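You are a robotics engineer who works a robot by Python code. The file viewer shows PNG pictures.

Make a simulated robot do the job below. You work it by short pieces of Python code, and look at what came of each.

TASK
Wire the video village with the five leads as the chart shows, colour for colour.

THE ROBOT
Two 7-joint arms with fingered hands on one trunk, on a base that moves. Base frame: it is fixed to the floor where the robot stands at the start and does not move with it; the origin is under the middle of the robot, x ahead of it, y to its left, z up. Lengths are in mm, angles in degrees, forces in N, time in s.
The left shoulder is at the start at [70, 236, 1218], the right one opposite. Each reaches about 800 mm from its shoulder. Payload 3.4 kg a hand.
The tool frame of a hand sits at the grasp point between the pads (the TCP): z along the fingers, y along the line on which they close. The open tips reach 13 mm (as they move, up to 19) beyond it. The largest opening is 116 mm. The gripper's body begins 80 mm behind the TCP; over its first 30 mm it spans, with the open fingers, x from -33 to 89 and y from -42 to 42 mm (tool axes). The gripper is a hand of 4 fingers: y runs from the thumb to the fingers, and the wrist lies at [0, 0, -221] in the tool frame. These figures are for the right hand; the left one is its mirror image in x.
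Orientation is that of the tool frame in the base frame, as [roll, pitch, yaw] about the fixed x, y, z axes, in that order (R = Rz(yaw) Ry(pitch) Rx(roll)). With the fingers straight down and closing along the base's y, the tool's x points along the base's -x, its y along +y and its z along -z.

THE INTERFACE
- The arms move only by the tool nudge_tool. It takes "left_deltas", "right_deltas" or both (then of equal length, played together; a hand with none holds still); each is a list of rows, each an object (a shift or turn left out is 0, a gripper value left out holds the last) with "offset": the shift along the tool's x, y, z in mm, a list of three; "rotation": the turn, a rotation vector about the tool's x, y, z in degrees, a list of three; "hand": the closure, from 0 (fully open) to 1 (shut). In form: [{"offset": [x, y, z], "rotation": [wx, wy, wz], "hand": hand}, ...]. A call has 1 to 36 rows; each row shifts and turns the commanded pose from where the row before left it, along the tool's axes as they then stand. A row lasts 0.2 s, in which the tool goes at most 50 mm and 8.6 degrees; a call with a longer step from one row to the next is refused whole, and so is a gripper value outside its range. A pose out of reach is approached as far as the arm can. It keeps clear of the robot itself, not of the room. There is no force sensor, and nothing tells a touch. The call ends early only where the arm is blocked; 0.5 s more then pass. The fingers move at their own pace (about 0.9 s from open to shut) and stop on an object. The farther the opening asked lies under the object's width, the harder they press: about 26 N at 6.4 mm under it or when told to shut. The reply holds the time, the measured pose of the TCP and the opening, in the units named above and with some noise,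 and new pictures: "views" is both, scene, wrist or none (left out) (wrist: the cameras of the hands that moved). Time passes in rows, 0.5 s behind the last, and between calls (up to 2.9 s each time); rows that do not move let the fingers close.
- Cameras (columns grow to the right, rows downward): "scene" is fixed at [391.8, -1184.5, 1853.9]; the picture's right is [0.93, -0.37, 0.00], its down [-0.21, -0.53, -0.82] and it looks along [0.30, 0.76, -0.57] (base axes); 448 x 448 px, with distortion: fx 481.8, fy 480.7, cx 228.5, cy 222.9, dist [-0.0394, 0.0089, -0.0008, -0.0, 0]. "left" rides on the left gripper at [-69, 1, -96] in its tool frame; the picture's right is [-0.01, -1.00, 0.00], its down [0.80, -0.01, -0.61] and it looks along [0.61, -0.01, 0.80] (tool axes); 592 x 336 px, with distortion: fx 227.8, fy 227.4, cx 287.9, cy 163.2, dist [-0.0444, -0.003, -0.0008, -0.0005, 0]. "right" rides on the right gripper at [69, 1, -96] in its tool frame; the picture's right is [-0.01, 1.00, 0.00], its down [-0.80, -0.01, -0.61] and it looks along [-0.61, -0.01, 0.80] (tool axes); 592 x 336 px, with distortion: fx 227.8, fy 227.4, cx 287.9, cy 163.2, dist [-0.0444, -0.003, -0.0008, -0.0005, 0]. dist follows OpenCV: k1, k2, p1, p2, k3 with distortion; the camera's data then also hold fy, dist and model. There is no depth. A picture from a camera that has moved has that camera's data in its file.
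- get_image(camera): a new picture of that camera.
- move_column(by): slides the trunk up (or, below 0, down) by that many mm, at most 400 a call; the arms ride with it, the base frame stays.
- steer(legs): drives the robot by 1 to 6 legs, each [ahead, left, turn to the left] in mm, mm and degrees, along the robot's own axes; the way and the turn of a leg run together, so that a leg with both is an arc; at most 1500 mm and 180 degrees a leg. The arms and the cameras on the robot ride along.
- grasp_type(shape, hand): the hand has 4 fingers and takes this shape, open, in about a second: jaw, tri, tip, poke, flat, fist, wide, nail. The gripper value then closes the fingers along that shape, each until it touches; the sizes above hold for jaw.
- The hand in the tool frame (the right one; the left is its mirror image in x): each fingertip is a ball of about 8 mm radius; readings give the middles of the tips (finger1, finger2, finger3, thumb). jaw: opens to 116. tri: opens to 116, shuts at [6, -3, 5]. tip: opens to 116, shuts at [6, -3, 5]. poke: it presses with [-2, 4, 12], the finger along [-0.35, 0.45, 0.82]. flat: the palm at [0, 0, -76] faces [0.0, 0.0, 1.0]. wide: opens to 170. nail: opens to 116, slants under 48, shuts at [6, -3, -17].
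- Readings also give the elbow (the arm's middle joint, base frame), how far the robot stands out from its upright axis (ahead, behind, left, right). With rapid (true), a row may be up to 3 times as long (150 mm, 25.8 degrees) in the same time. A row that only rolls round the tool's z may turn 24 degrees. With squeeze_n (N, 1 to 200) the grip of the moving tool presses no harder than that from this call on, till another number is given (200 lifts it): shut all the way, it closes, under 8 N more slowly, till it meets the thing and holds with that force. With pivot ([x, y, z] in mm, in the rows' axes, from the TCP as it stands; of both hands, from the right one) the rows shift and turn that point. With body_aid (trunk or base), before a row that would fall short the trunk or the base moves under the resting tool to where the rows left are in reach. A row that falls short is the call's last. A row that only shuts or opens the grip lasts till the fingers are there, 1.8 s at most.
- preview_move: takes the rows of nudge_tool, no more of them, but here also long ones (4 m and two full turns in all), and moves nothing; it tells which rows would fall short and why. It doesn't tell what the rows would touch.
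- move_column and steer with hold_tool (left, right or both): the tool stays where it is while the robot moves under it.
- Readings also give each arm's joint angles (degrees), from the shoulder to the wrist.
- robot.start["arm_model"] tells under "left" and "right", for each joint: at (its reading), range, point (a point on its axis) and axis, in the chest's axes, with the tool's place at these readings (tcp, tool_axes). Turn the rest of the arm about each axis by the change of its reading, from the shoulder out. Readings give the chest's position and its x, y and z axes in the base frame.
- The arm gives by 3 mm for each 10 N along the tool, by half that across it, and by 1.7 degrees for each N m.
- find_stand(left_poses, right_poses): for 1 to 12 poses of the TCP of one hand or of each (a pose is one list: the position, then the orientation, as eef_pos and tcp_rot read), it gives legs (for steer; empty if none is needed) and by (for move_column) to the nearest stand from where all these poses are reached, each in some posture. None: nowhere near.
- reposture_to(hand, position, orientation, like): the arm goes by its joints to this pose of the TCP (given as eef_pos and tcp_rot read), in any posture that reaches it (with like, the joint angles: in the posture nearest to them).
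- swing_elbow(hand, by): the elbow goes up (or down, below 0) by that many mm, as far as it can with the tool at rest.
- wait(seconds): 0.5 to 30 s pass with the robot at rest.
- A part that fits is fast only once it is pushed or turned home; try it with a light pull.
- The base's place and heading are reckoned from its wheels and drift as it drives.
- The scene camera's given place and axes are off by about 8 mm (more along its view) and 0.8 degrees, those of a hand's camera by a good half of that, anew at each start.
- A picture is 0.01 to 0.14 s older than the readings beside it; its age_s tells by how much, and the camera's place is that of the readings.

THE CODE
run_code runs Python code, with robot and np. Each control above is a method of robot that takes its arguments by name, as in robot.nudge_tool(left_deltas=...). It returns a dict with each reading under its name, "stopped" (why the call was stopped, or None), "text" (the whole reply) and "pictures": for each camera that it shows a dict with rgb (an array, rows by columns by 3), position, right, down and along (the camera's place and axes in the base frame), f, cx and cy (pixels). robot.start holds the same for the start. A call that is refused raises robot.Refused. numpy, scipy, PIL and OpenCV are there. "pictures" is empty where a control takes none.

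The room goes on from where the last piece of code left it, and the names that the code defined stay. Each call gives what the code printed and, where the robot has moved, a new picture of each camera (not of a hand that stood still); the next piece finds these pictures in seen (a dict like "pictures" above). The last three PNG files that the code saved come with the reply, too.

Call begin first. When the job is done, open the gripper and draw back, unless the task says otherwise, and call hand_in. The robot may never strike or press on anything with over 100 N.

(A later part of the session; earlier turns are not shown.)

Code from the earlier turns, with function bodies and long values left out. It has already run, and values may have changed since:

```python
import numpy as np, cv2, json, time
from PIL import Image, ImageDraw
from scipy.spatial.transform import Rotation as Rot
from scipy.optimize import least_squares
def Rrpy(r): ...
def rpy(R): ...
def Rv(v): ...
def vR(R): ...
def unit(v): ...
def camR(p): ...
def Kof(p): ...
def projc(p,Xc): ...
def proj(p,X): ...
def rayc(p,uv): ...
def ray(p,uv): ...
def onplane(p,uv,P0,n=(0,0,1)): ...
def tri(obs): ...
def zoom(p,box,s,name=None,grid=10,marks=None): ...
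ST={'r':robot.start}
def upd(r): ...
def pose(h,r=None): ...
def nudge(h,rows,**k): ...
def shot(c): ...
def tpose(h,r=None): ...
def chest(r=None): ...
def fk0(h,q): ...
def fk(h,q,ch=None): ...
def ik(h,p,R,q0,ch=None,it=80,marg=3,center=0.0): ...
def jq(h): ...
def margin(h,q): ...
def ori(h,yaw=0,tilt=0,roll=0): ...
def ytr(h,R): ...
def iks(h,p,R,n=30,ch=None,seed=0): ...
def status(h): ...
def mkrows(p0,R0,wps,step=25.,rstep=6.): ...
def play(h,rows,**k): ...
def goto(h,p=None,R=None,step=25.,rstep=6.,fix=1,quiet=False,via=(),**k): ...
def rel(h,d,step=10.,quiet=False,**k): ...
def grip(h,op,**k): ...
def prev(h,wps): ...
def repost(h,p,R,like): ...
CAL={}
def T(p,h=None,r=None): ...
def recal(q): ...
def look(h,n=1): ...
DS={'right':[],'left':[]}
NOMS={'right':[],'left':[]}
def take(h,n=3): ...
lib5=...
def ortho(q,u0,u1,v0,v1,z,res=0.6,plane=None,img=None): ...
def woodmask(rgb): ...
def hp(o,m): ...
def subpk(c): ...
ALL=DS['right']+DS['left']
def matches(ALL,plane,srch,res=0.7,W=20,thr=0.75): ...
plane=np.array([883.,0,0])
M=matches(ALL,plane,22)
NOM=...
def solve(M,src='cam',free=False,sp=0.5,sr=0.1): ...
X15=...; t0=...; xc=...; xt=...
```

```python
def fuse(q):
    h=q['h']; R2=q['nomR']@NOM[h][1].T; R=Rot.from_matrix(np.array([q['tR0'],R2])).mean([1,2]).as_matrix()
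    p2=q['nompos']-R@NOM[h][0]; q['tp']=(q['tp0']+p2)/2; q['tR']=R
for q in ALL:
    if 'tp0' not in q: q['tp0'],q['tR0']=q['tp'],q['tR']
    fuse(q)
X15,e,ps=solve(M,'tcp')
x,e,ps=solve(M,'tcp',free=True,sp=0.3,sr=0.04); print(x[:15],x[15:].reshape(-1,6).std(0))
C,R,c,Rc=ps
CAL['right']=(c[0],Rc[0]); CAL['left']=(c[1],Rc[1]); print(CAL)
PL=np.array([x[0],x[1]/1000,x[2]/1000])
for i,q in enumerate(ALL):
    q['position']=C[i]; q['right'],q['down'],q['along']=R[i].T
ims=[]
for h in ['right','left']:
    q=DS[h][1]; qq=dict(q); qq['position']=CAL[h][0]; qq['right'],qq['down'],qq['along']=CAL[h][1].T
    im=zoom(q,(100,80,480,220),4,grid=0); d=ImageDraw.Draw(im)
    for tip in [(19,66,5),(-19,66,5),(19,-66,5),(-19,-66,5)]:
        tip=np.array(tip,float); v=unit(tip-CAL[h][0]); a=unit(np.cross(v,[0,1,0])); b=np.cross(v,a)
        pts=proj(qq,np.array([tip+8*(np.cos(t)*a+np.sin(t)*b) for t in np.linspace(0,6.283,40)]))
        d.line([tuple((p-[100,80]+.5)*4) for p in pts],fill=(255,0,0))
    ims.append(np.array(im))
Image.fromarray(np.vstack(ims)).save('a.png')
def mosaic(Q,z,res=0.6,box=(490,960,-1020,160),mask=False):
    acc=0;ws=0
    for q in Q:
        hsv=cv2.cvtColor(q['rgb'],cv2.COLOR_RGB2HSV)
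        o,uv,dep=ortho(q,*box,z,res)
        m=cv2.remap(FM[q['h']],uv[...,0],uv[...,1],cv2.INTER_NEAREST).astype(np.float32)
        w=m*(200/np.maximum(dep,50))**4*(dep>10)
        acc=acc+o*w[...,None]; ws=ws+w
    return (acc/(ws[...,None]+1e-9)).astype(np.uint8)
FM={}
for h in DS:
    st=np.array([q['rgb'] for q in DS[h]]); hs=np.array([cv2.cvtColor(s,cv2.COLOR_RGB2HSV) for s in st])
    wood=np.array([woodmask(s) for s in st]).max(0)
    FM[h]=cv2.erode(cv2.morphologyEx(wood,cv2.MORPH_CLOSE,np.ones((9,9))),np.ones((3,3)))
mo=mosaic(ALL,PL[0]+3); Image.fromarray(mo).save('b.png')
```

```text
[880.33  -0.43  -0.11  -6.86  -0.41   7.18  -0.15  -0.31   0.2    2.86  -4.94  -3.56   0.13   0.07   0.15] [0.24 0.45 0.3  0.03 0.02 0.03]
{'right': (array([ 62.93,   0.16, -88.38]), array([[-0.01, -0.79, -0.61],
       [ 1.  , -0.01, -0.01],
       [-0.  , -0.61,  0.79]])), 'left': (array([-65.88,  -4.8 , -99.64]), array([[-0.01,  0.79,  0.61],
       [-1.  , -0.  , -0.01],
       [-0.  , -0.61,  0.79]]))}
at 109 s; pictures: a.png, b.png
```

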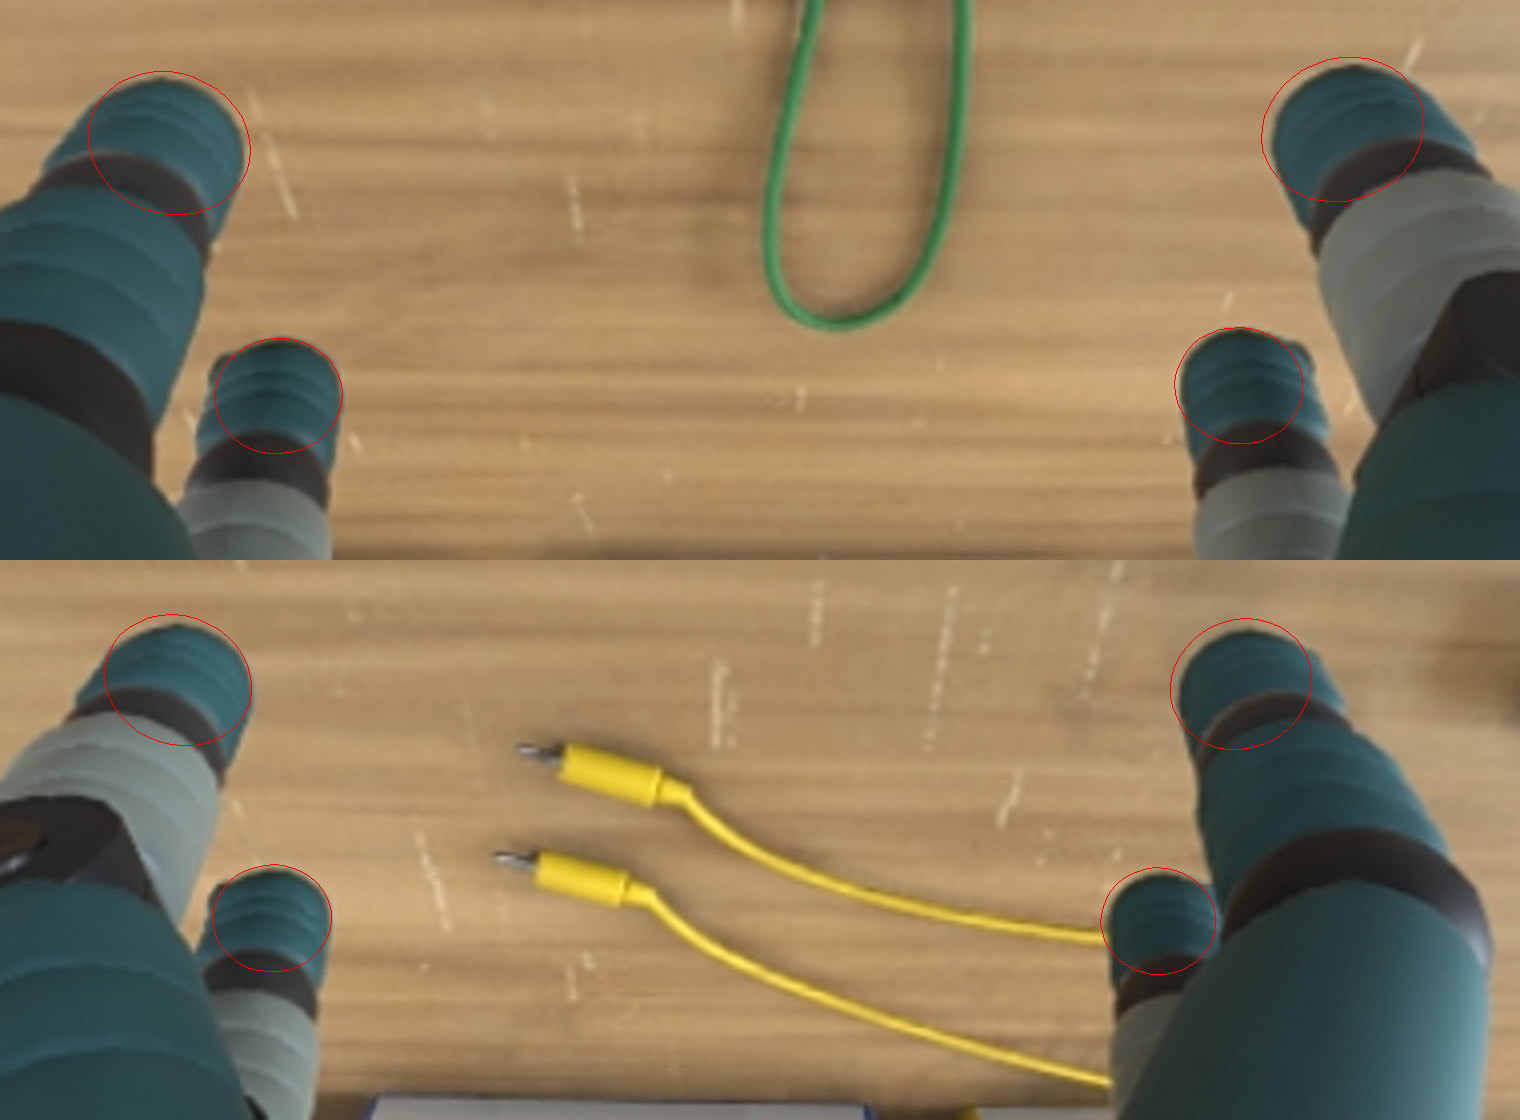

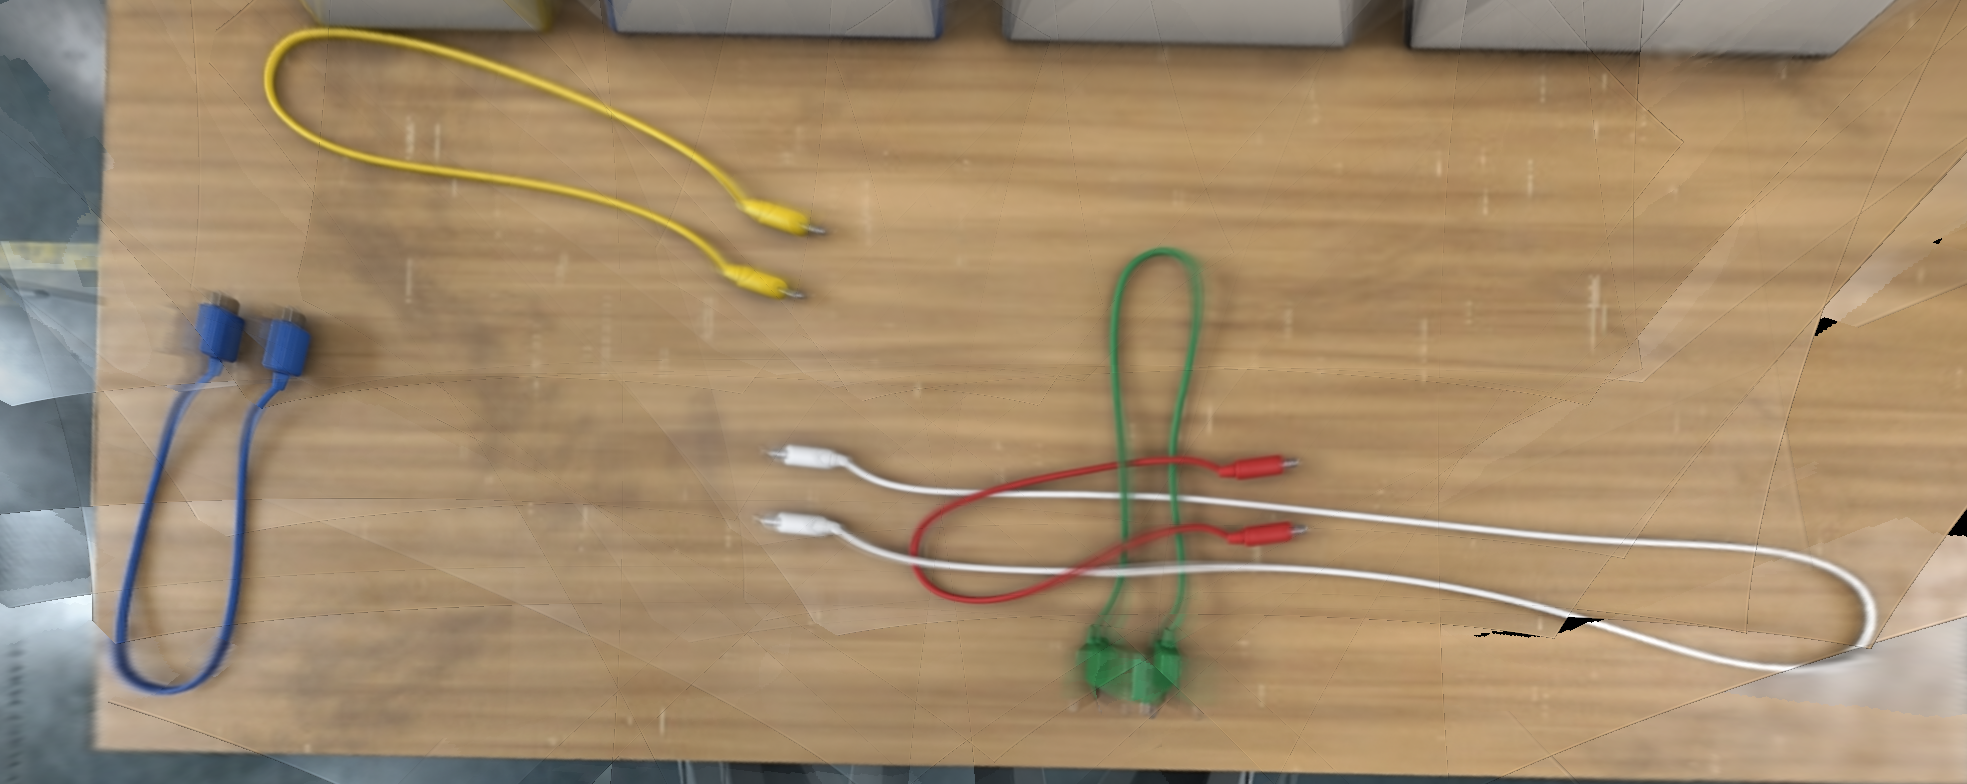

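```python
lib6 = r'''
def look(h,n=2):
    ims=[]
    for i in range(n):
        r=robot.get_image(camera=h); p=r['pictures'][h]; ims.append(p['rgb'].astype(np.float32))
    p=dict(p); p['rgb']=np.clip(np.mean(ims,0)+.5,0,255).astype(np.uint8)
    q=T(p,h if h!='scene' else None)
    if h!='scene':
        q['tp0'],q['tR0']=q['tp'],q['tR']; fuse(q); recal(q); q['open']=ST['r'][h+'_opening']; q['tips']=np.array(ST['r'][h+'_fingertips'])
    LOG.append(q); return q
def settle(t=0.5): return upd(robot.wait(seconds=t))
def zat(q,X,w=50,s=6,hh=None,grid=10,marks=None):
    c=proj(q,np.array(X,float)); hh=hh or w
    return np.array(zoom(q,(int(c[0])-w,int(c[1])-hh,int(c[0])+w,int(c[1])+hh),s,grid=grid,marks=marks))
def sheet(ims,name='a.png',nc=3):
    H=max(i.shape[0] for i in ims); W=max(i.shape[1] for i in ims)
    ims=[np.pad(i,((0,H-i.shape[0]),(0,W-i.shape[1]),(0,0))) for i in ims]
    nc=min(nc,len(ims))
    while len(ims)%nc: ims.append(ims[0]*0)
    Image.fromarray(np.vstack([np.hstack(ims[i:i+nc]) for i in range(0,len(ims),nc)])).save(name)
'''
LOG=[]
open('lib6.py','w').write(lib6); exec(lib6)
h='left'; B=np.array([760,8,890.]); QB=[]
for P,y,t in [((800,8,945),0,-5),((760,8,940),0,0),((760,-10,940),80,15),((760,-30,935),85,40)]:
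    r=goto(h,P,ori(h,y,t),fix=0); settle(); QB.append(look(h))
sheet([zat(q,B,80,5,60) for q in QB],nc=2)
```

```text
left p [801.    5.6 944.2] ytr [-0.1 -5.  -0.1] open 115.8 q [75.9, 50.1, -91.7, 56.0, 90.1, -79.4, -84.0] elb [ 523.   10. 1249.] chest [ 264. -418. 1297.] t 110.2
left p [759.5  10.6 938.8] ytr [-0.2 -0.2  0.2] open 115.8 q [73.5, 64.4, -91.5, 77.8, 86.2, -72.6, -75.9] elb [ 467.   55. 1258.] chest [ 264. -418. 1297.] t 111.7
left p [760.7 -11.7 939.7] ytr [80.  15.3  0. ] open 115.8 q [74.8, 61.4, -94.4, 88.7, 67.9, -77.5, 22.7] elb [ 482.   45. 1250.] chest [ 264. -418. 1294.] t 115.5
left p [760.  -29.3 937.3] ytr [85.1 39.6  0.1] open 115.8 q [73.8, 47.8, -100.9, 88.4, 49.3, -94.1, 44.3] elb [ 526.    0. 1231.] chest [ 264. -418. 1294.] t 117.6
at 118 s; pictures: scene, left, a.png
```

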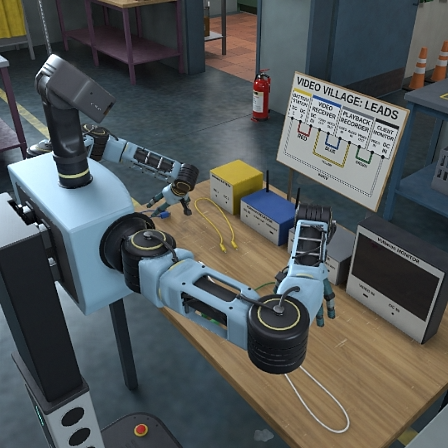

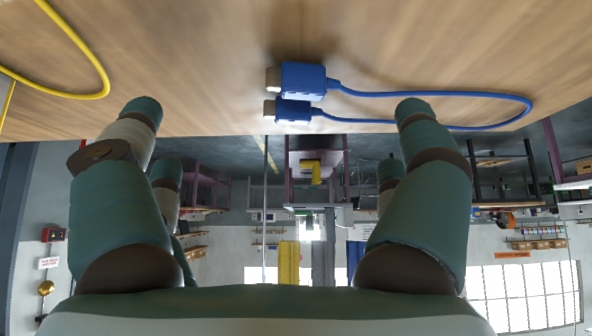

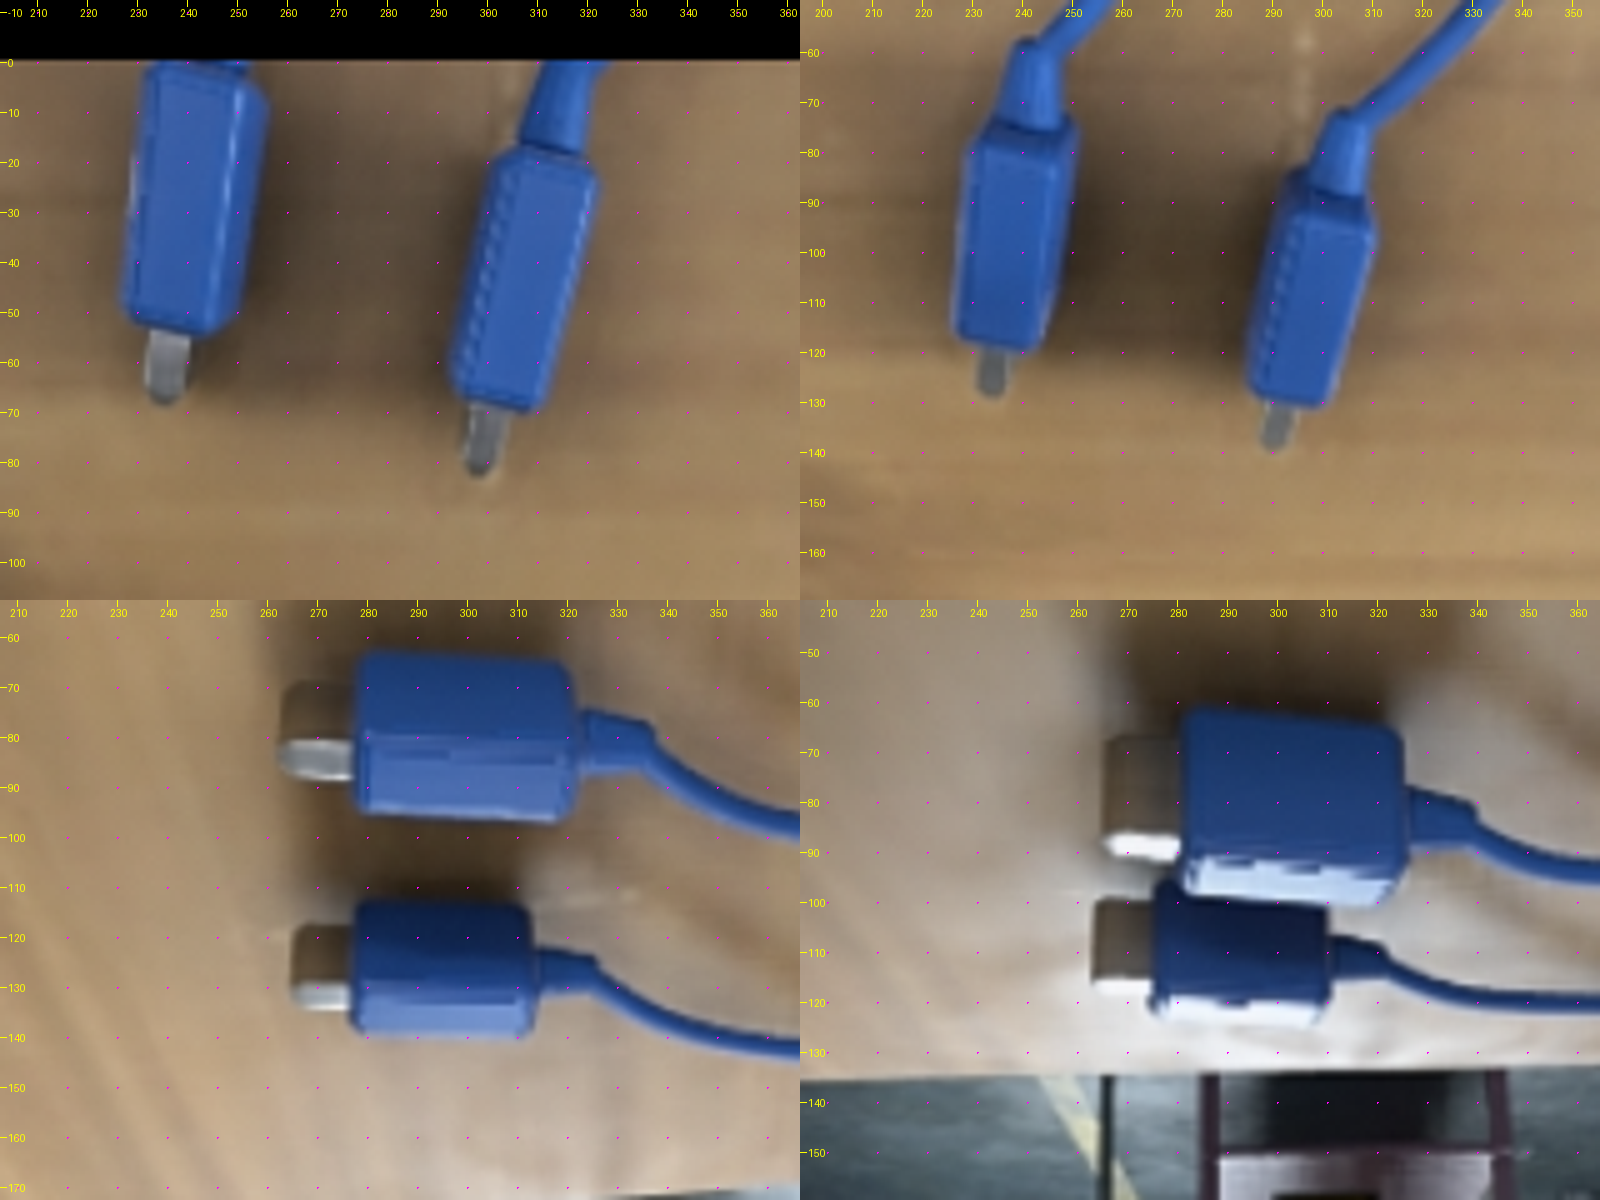

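```python
h='left'
goto(h,(740,-60,1000),ori(h,60,25),fix=0,quiet=True)
QS={}
for n,P,y,t in [('bat',(870,-95,945),0,35),('bat2',(870,-160,960),15,20),('rx0',(870,-235,945),0,35),('rx',(885,-342,935),0,42),('rx2',(870,-300,970),0,15)]:
    r=goto(h,P,ori(h,y,t),fix=0,via=[((820,-95,980),ori(h,0,30))] if n=='bat' else []); settle(); QS[n]=look(h)
sheet([np.array(zoom(q,(140,60,440,260),3,grid=20)) for q in QS.values()],nc=2)
```

```text
left p [871.6 -95.1 945.3] ytr [ 0.  34.9 -0.1] open 115.8 q [77.0, 57.8, -102.2, 89.2, 53.5, -40.5, -38.0] elb [ 498.   37. 1250.] chest [ 265. -417. 1294.] t 123.2
left p [ 870.2 -160.   958. ] ytr [15.1 20.2  0.4] open 115.8 q [80.1, 42.2, -98.1, 80.2, 66.5, -63.6, -28.8] elb [ 550.  -18. 1253.] chest [ 265. -417. 1293.] t 125.1
left p [ 866.5 -236.4  949.8] ytr [ 0.1 34.9 -0.5] open 115.8 q [77.9, 41.9, -102.4, 93.2, 44.2, -53.3, -18.3] elb [ 548.  -22. 1239.] chest [ 265. -418. 1292.] t 127.9
left p [ 884.  -342.2  931.8] ytr [-0.2 41.9  0.1] open 115.8 q [71.6, 22.4, -101.1, 80.7, 30.2, -57.1, -6.4] elb [ 578. -104. 1210.] chest [ 265. -418. 1298.] t 129.9
left p [ 872.  -300.1  971.8] ytr [-0.  15.4 -0.1] open 115.8 q [79.1, 23.6, -93.6, 70.0, 71.2, -68.9, -39.1] elb [ 590. -101. 1247.] chest [ 266. -417. 1298.] t 132.2
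at 133 s; pictures: scene, left, a.png
```

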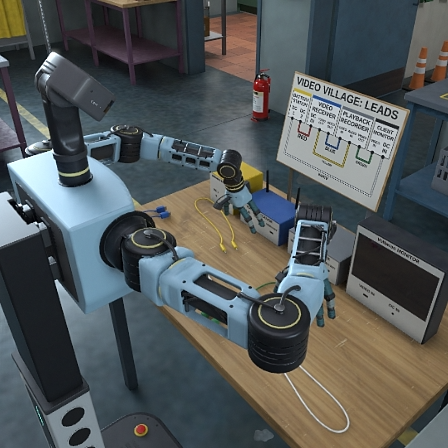

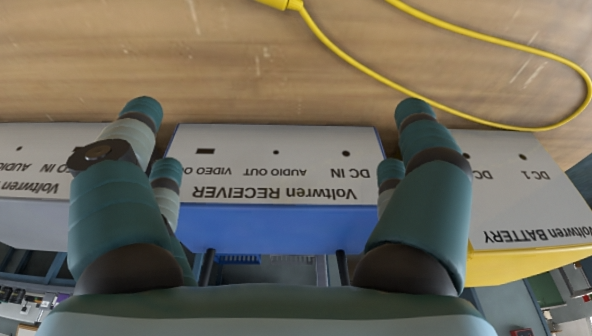

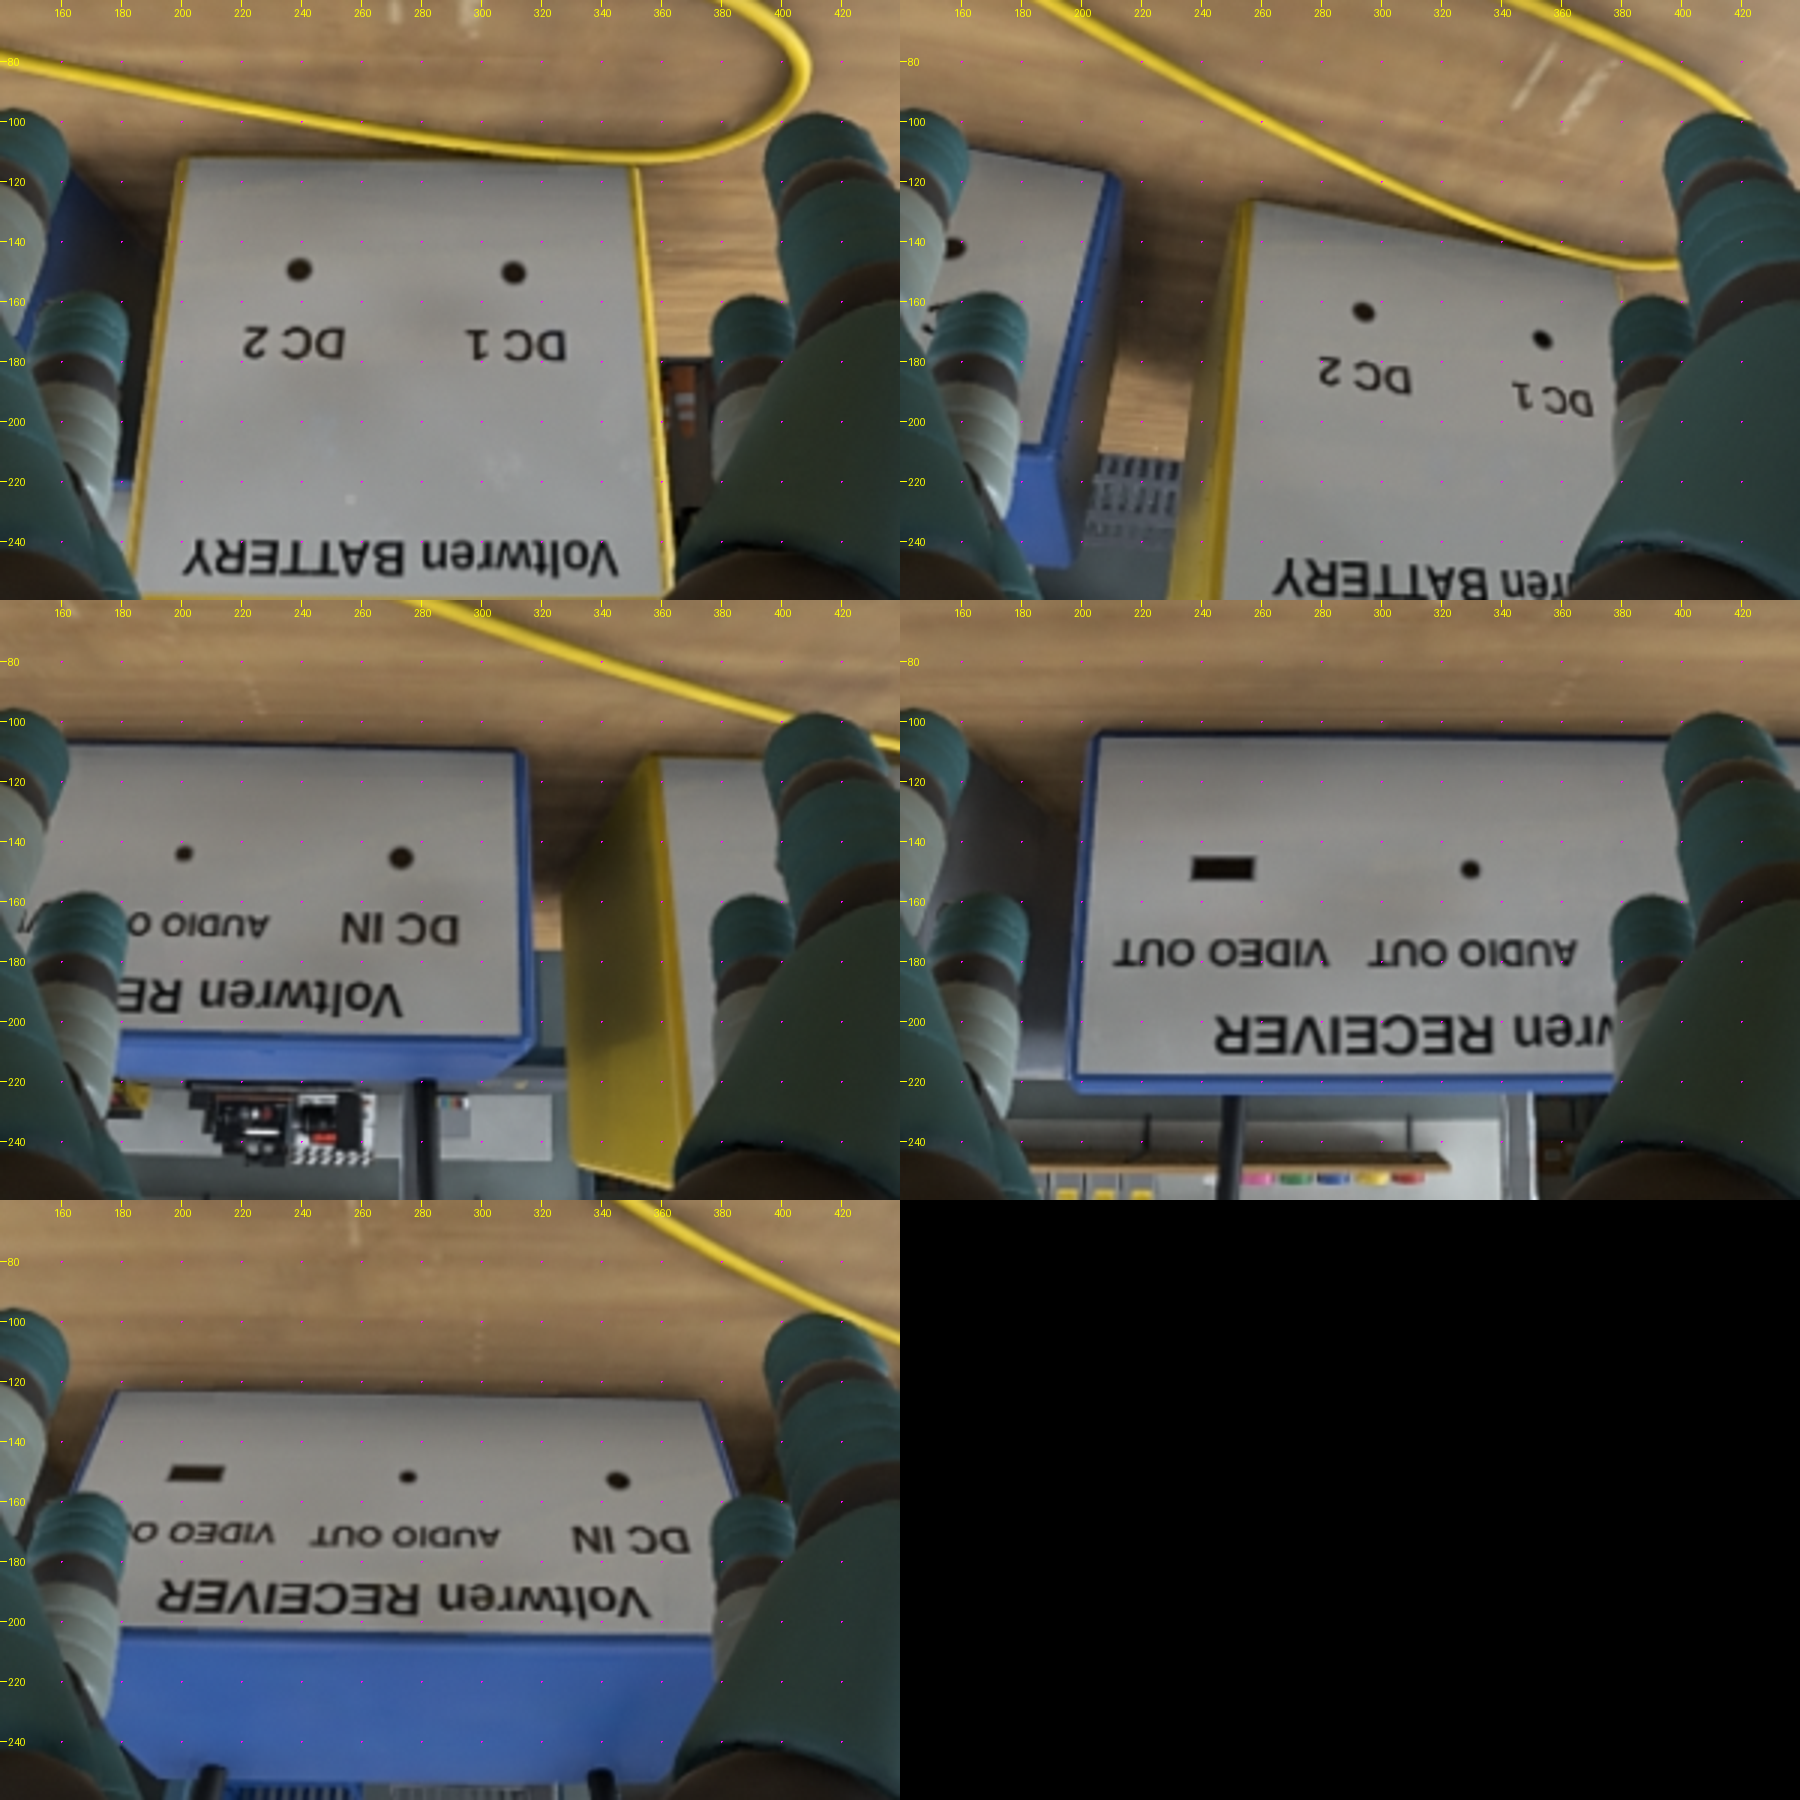

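```python
goto('left',(720,-150,1040),ori('left',0,10),fix=0,quiet=True)
h='right'
for n,P,y,t in [('mon',(865,-780,935),0,40),('mon2',(850,-740,970),0,15),('rec',(870,-590,935),0,42),('rec2',(870,-490,935),0,42),('rec3',(860,-530,970),0,15),('chart',(860,-480,1130),0,55)]:
    r=goto(h,P,ori(h,y,t),fix=0,via=[((780,-780,990),ori(h,0,30))] if n=='mon' else []); settle(); QS[n]=look(h)
sheet([np.array(zoom(q,(140,60,440,260),3,grid=20)) for q in list(QS.values())[5:10]],nc=2)
Image.fromarray(QS['chart']['rgb'][::-1,::-1]).resize((592*3,336*3),Image.BICUBIC).save('b.png')
```

```text
right p [ 869.6 -777.7  934.3] ytr [ 0.  39.9  0. ] open 115.5 q [66.2, 62.0, -93.2, 87.5, 45.8, -33.5, -39.0] elb [ 471. -881. 1236.] chest [ 266. -417. 1299.] t 138.9
right p [ 849.7 -740.2  969.5] ytr [-0.3 15.2  0.1] open 115.5 q [76.8, 52.7, -91.5, 79.9, 76.2, -63.3, -59.1] elb [ 516. -855. 1256.] chest [ 266. -416. 1301.] t 140.8
right p [ 868.5 -591.3  935.8] ytr [ 0.2 41.7 -0.3] open 115.5 q [68.7, 40.8, -97.1, 93.2, 27.9, -53.3, -12.2] elb [ 539. -813. 1213.] chest [ 265. -416. 1297.] t 143.5
right p [ 869.4 -488.6  933.4] ytr [ 0.2 42.   0. ] open 115.5 q [67.4, 23.9, -96.0, 84.7, 26.2, -60.8, -7.6] elb [ 569. -739. 1196.] chest [ 266. -415. 1299.] t 145.5
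right p [ 861.2 -529.4  969.1] ytr [-0.1 15.2  0.1] open 115.5 q [74.6, 24.2, -87.2, 73.1, 65.5, -72.7, -38.1] elb [ 585. -743. 1231.] chest [ 266. -415. 1299.] t 147.6
right p [ 857.2 -480.7 1131.4] ytr [-0.1 55.   0.1] open 115.5 q [83.5, 31.4, -90.7, 108.8, 28.5, -78.5, -5.3] elb [ 577. -773. 1275.] chest [ 265. -418. 1303.] t 150.2
at 151 s; pictures: scene, right, left, a.png, b.png
```

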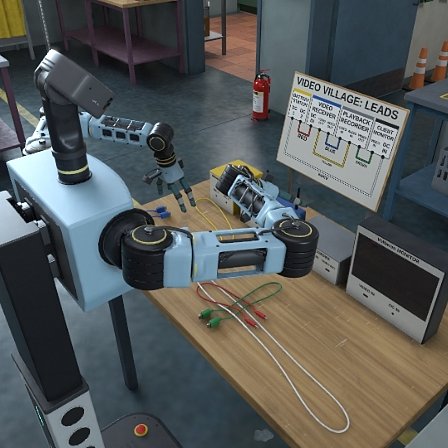

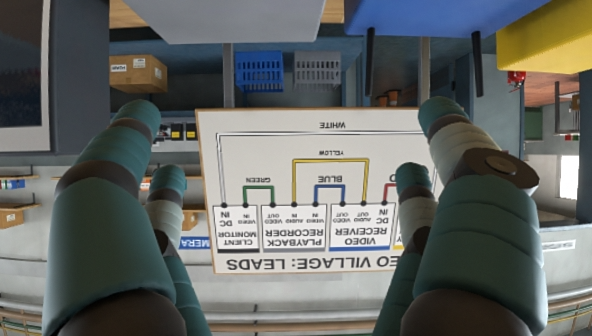

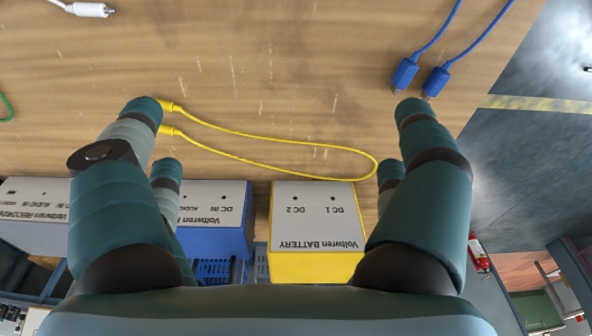

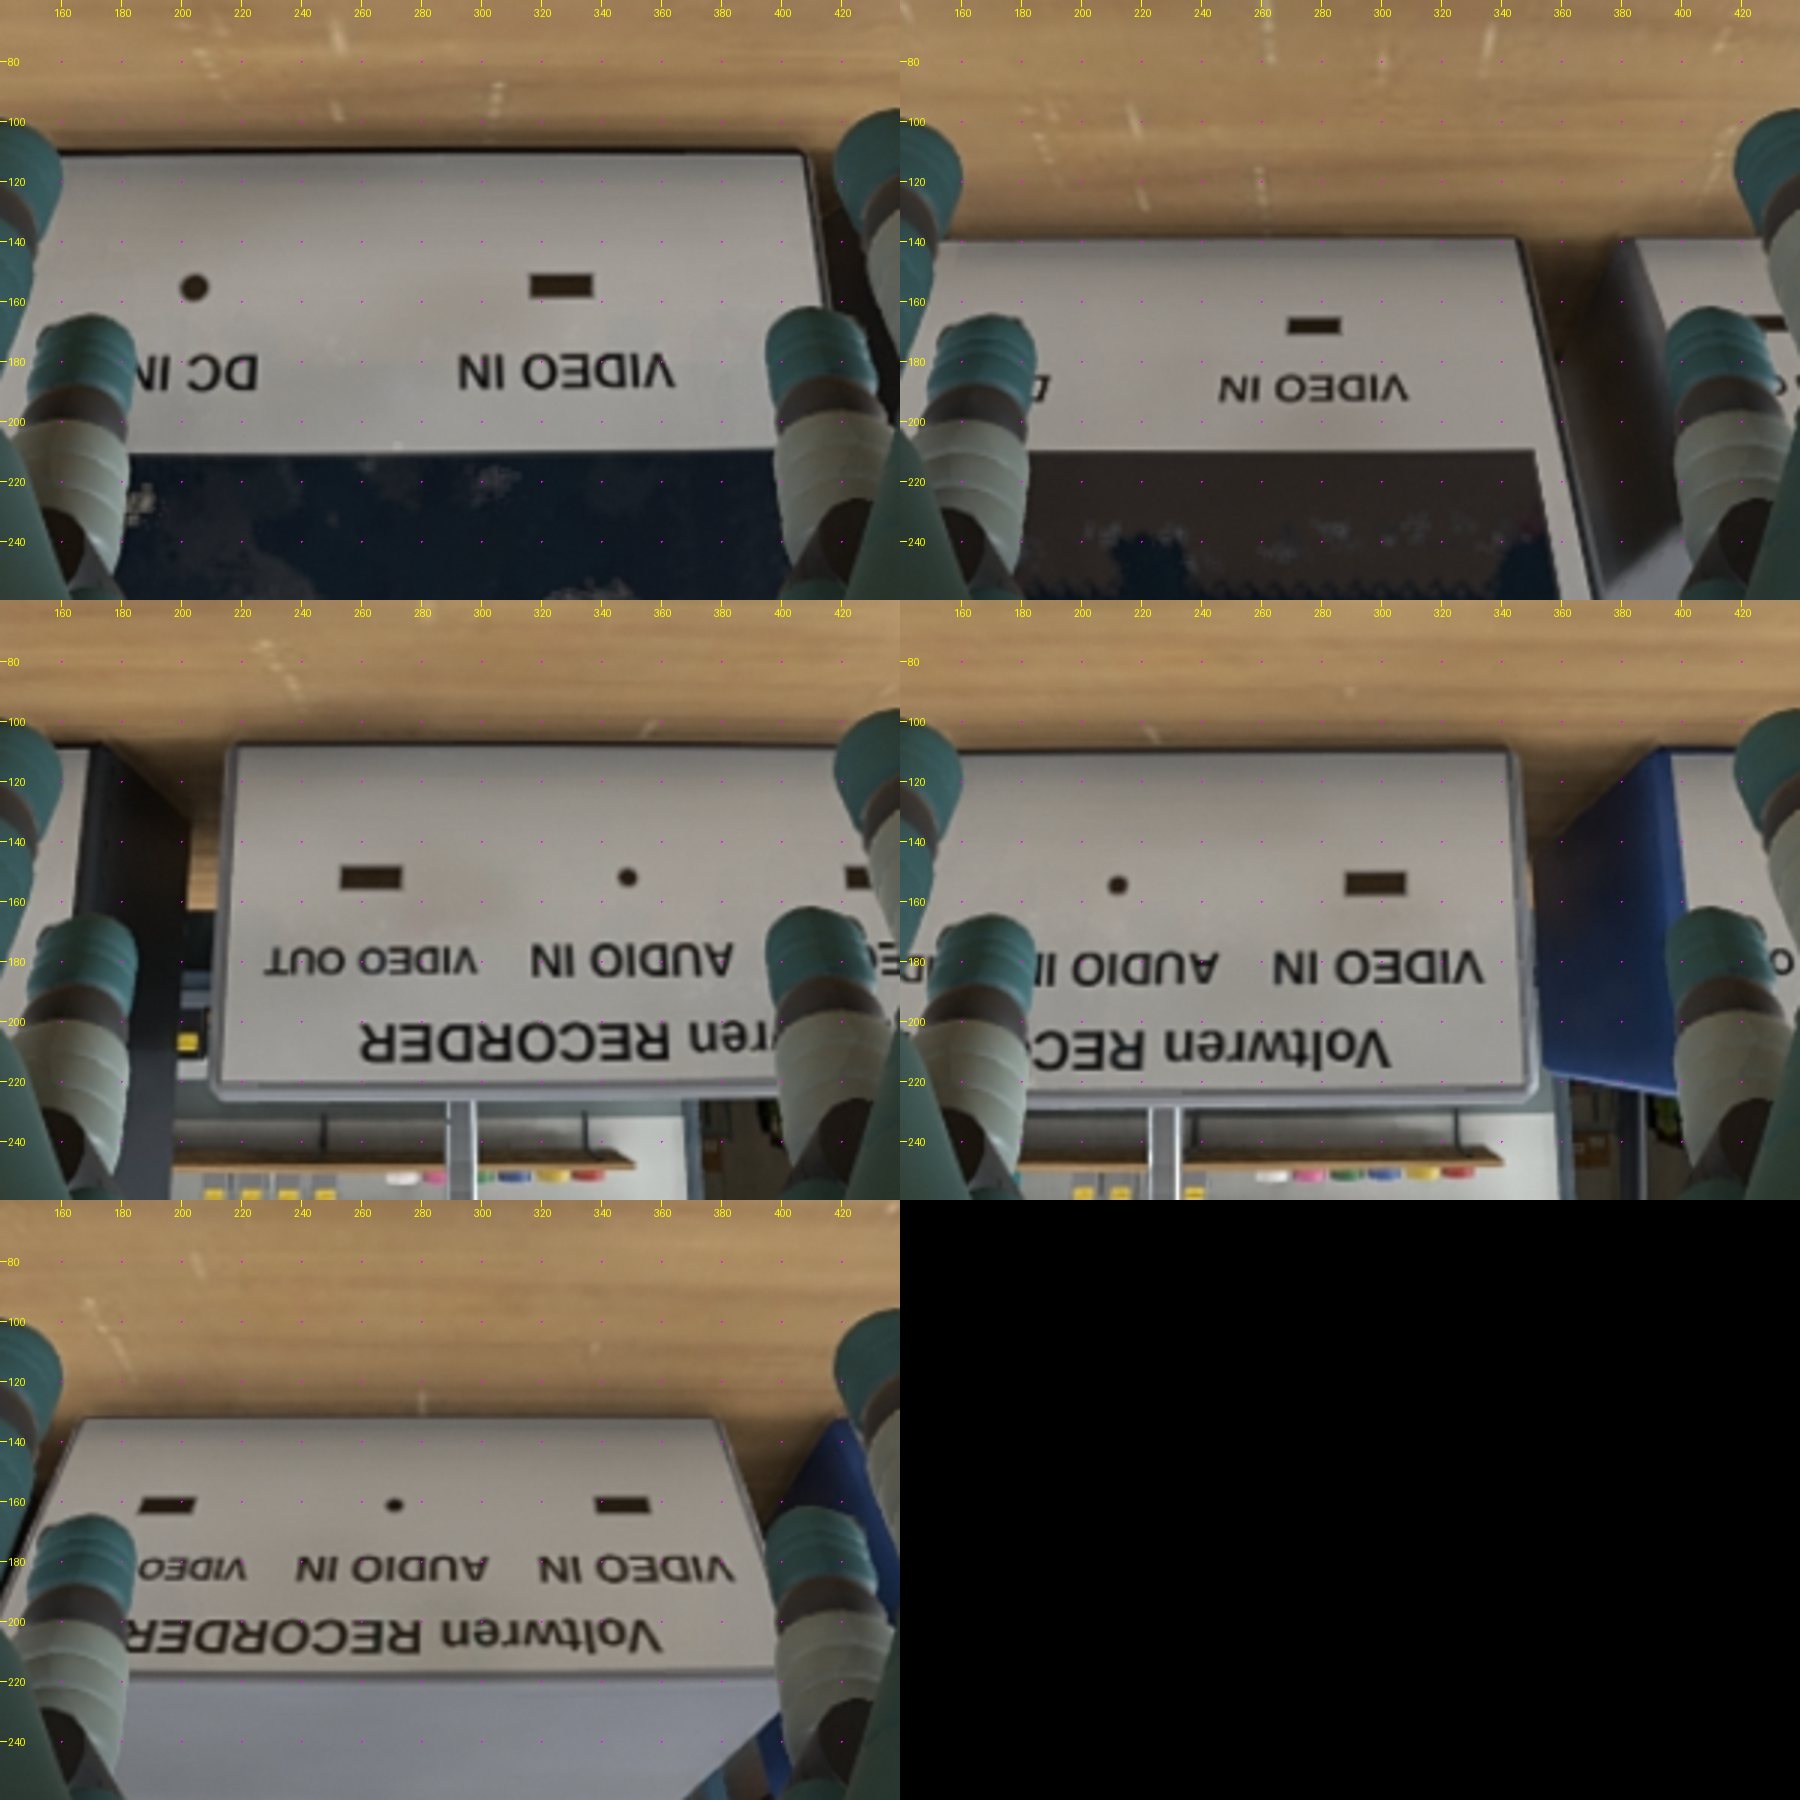

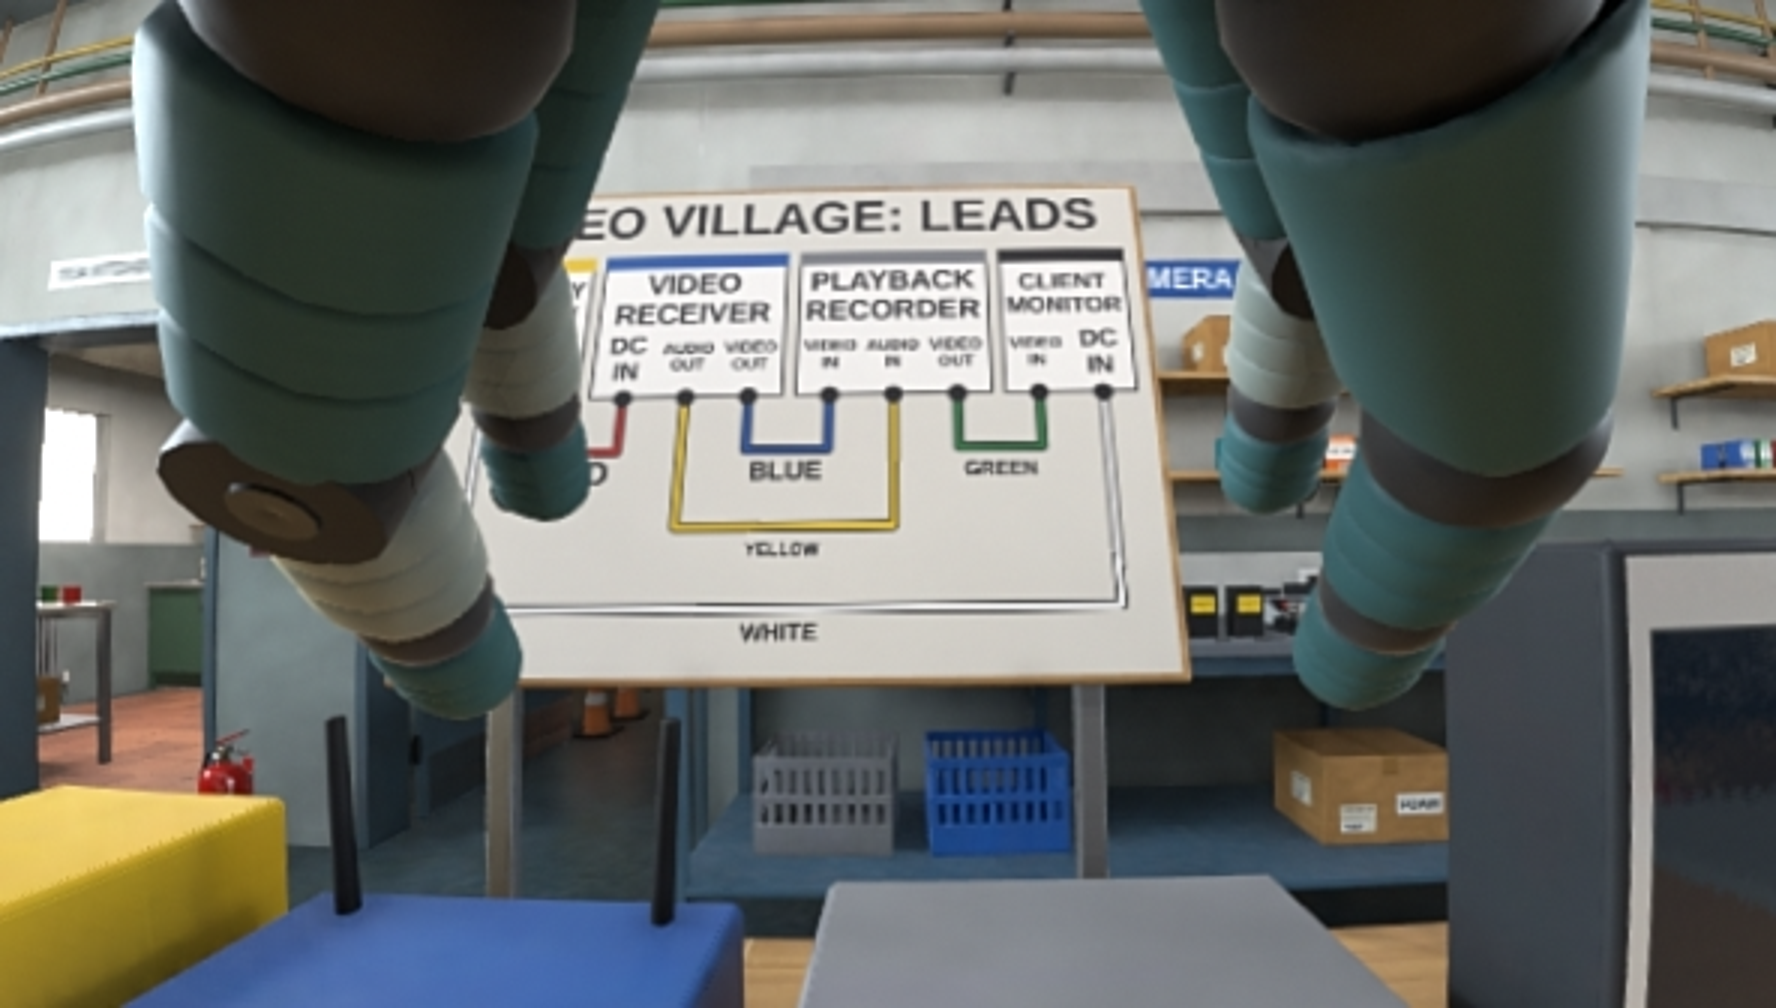

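```python
goto('right',(760,-620,1060),ori('right',0,10),fix=0,quiet=True)
SK={}
SK['dc2']=tri([(QS['bat'],(239,149.3)),(QS['bat2'],(294,163.3))])
SK['dc1']=tri([(QS['bat'],(310.5,150.3)),(QS['bat2'],(353.5,172.6))])
SK['rxdc']=tri([(QS['rx0'],(273,145.3)),(QS['rx2'],(345.3,153))])
SK['rxa']=tri([(QS['rx0'],(200.8,143.9)),(QS['rx2'],(275.2,151.8)),(QS['rx'],(329.5,149.3))])
SK['rxv']=tri([(QS['rx2'],(204.7,150.5)),(QS['rx'],(247,149))])
SK['recvi']=tri([(QS['rec2'],(298,153.8)),(QS['rec3'],(346.7,161.2))])
SK['reca']=tri([(QS['rec2'],(212,154.5)),(QS['rec3'],(270.8,161.2)),(QS['rec'],(348.5,151.8))])
SK['recvo']=tri([(QS['rec3'],(195,161.2)),(QS['rec'],(263,152))])
SK['monv']=tri([(QS['mon'],(326.4,154.8)),(QS['mon2'],(277.3,168.2))])
SK['mondc']=(onplane(QS['mon'],(204,155.3),SK['monv'][0]+[-1.5,0,0],(1,0,0)),0)
for k,v in SK.items(): print(k,v)
SK={k:v[0] for k,v in SK.items()}
lib7 = r'''
FY=-0.8
def faceimg(q,S,wv=16,wz=9,res=0.2,yaw=None,img=None):
    yaw=FY if yaw is None else yaw
    e=Rv([0,0,yaw])@np.array([0,1.,0])
    a=np.arange(wv,-wv-1e-6,-res); b=np.arange(wz,-wz-1e-6,-res); A,B=np.meshgrid(a,b)
    X=S+A[...,None]*e+B[...,None]*np.array([0,0,1.])
    Xc=(X.reshape(-1,3)-q['position'])@camR(q)
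    ok=(Xc[:,2]>10)&(np.hypot(Xc[:,0],Xc[:,1])<1.8*Xc[:,2]); Xc[~ok]=[100,0,1]
    uv=projc(q,Xc); uv[~ok]=-100; uv=uv.reshape(A.shape+(2,)).astype(np.float32)
    return cv2.remap(q['rgb'] if img is None else img,uv[...,0],uv[...,1],cv2.INTER_CUBIC),X,uv
def findsock(q,k,S=None):
    S=SK[k] if S is None else S
    wv=13 if k in('rxv','recvi','recvo','monv') else 8
    for it in range(2):
        o,X,uv=faceimg(q,S,wv,7.5)
        if uv.min()<1 or uv[...,0].max()>590 or uv[...,1].max()>334: return None
        g=o.astype(np.float32).mean(2); bd=np.r_[g[0],g[-1],g[:,0],g[:,-1]]; bg=np.median(bd)
        if it==1 and (bd.std()>0.09*bg or o.reshape(-1,3).astype(float).std(1).max()>22): return None
        w=np.clip((bg*0.85-g)/(bg*0.45),0,1)
        if w.sum()<100: return None
        S=(X*w[...,None]).sum((0,1))/w.sum()
    return proj(q,S),S,((bg-g)/(bg-g.min())>0.5).sum()*0.04
'''
open('lib7.py','w').write(lib7); exec(lib7)
ALL2=ALL+QB[:3]+list(QS.values())[:10]
SO=[]
for i,q in enumerate(ALL2):
    for k in SK:
        if np.linalg.norm(SK[k]-q['position'])>380: continue
        f=findsock(q,k)
        if f is not None: SO.append((i,k,f[0],f[1],f[2]))
for k in SK:
    a=np.array([s[3] for s in SO if s[1]==k]); print(k,len(a),a.mean(0),a.std(0),np.median([s[4] for s in SO if s[1]==k]))
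M2=matches(ALL2,PL,5,thr=0.8); print(len(M2))
```

```text
dc2 (array([ 937.84, -129.56,  920.95]), [0.21, 0.19])
dc1 (array([939.28, -70.16, 920.86]), [0.23, 0.2])
rxdc (array([ 939.38, -243.25,  919.9 ]), [0.27, 0.26])
rxa (array([ 938.04, -305.39,  919.7 ]), [0.4, 0.58, 0.79])
rxv (array([ 936.82, -367.87,  919.48]), [0.43, 0.49])
recvi (array([ 933.49, -480.62,  919.58]), [0.62, 0.56])
reca (array([ 930.75, -545.64,  920.15]), [0.93, 0.7, 0.26])
recvo (array([ 930.01, -610.11,  920.14]), [0.05, 0.06])
monv (array([ 928.98, -750.5 ,  919.73]), [0.5, 0.41])
mondc (array([ 927.48, -841.12,  919.23]), 0)
dc2 8 [ 937.82 -130.4   921.68] [0.01 0.92 0.7 ] 32.54
dc1 8 [939.27 -70.95 921.67] [0.02 1.44 0.63] 30.200000000000003
rxdc 12 [ 939.38 -243.32  919.56] [0.02 1.38 0.53] 31.78
rxa 12 [ 938.04 -305.67  919.63] [0.01 0.58 0.33] 15.940000000000001
rxv 8 [ 936.82 -367.52  919.67] [0.02 1.22 0.14] 85.88
recvi 8 [ 933.48 -480.78  920.26] [0.01 0.42 0.31] 85.24000000000001
reca 13 [ 930.75 -545.6   920.91] [0.02 1.16 0.64] 14.72
recvo 9 [ 930.   -610.71  920.88] [0.01 0.46 0.29] 82.24
monv 6 [ 928.97 -750.98  919.72] [0.01 0.56 0.45] 89.68
mondc 1 [ 927.48 -840.87  919.34] [0. 0. 0.] 35.76
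12897
at 153 s; pictures: scene, right
```

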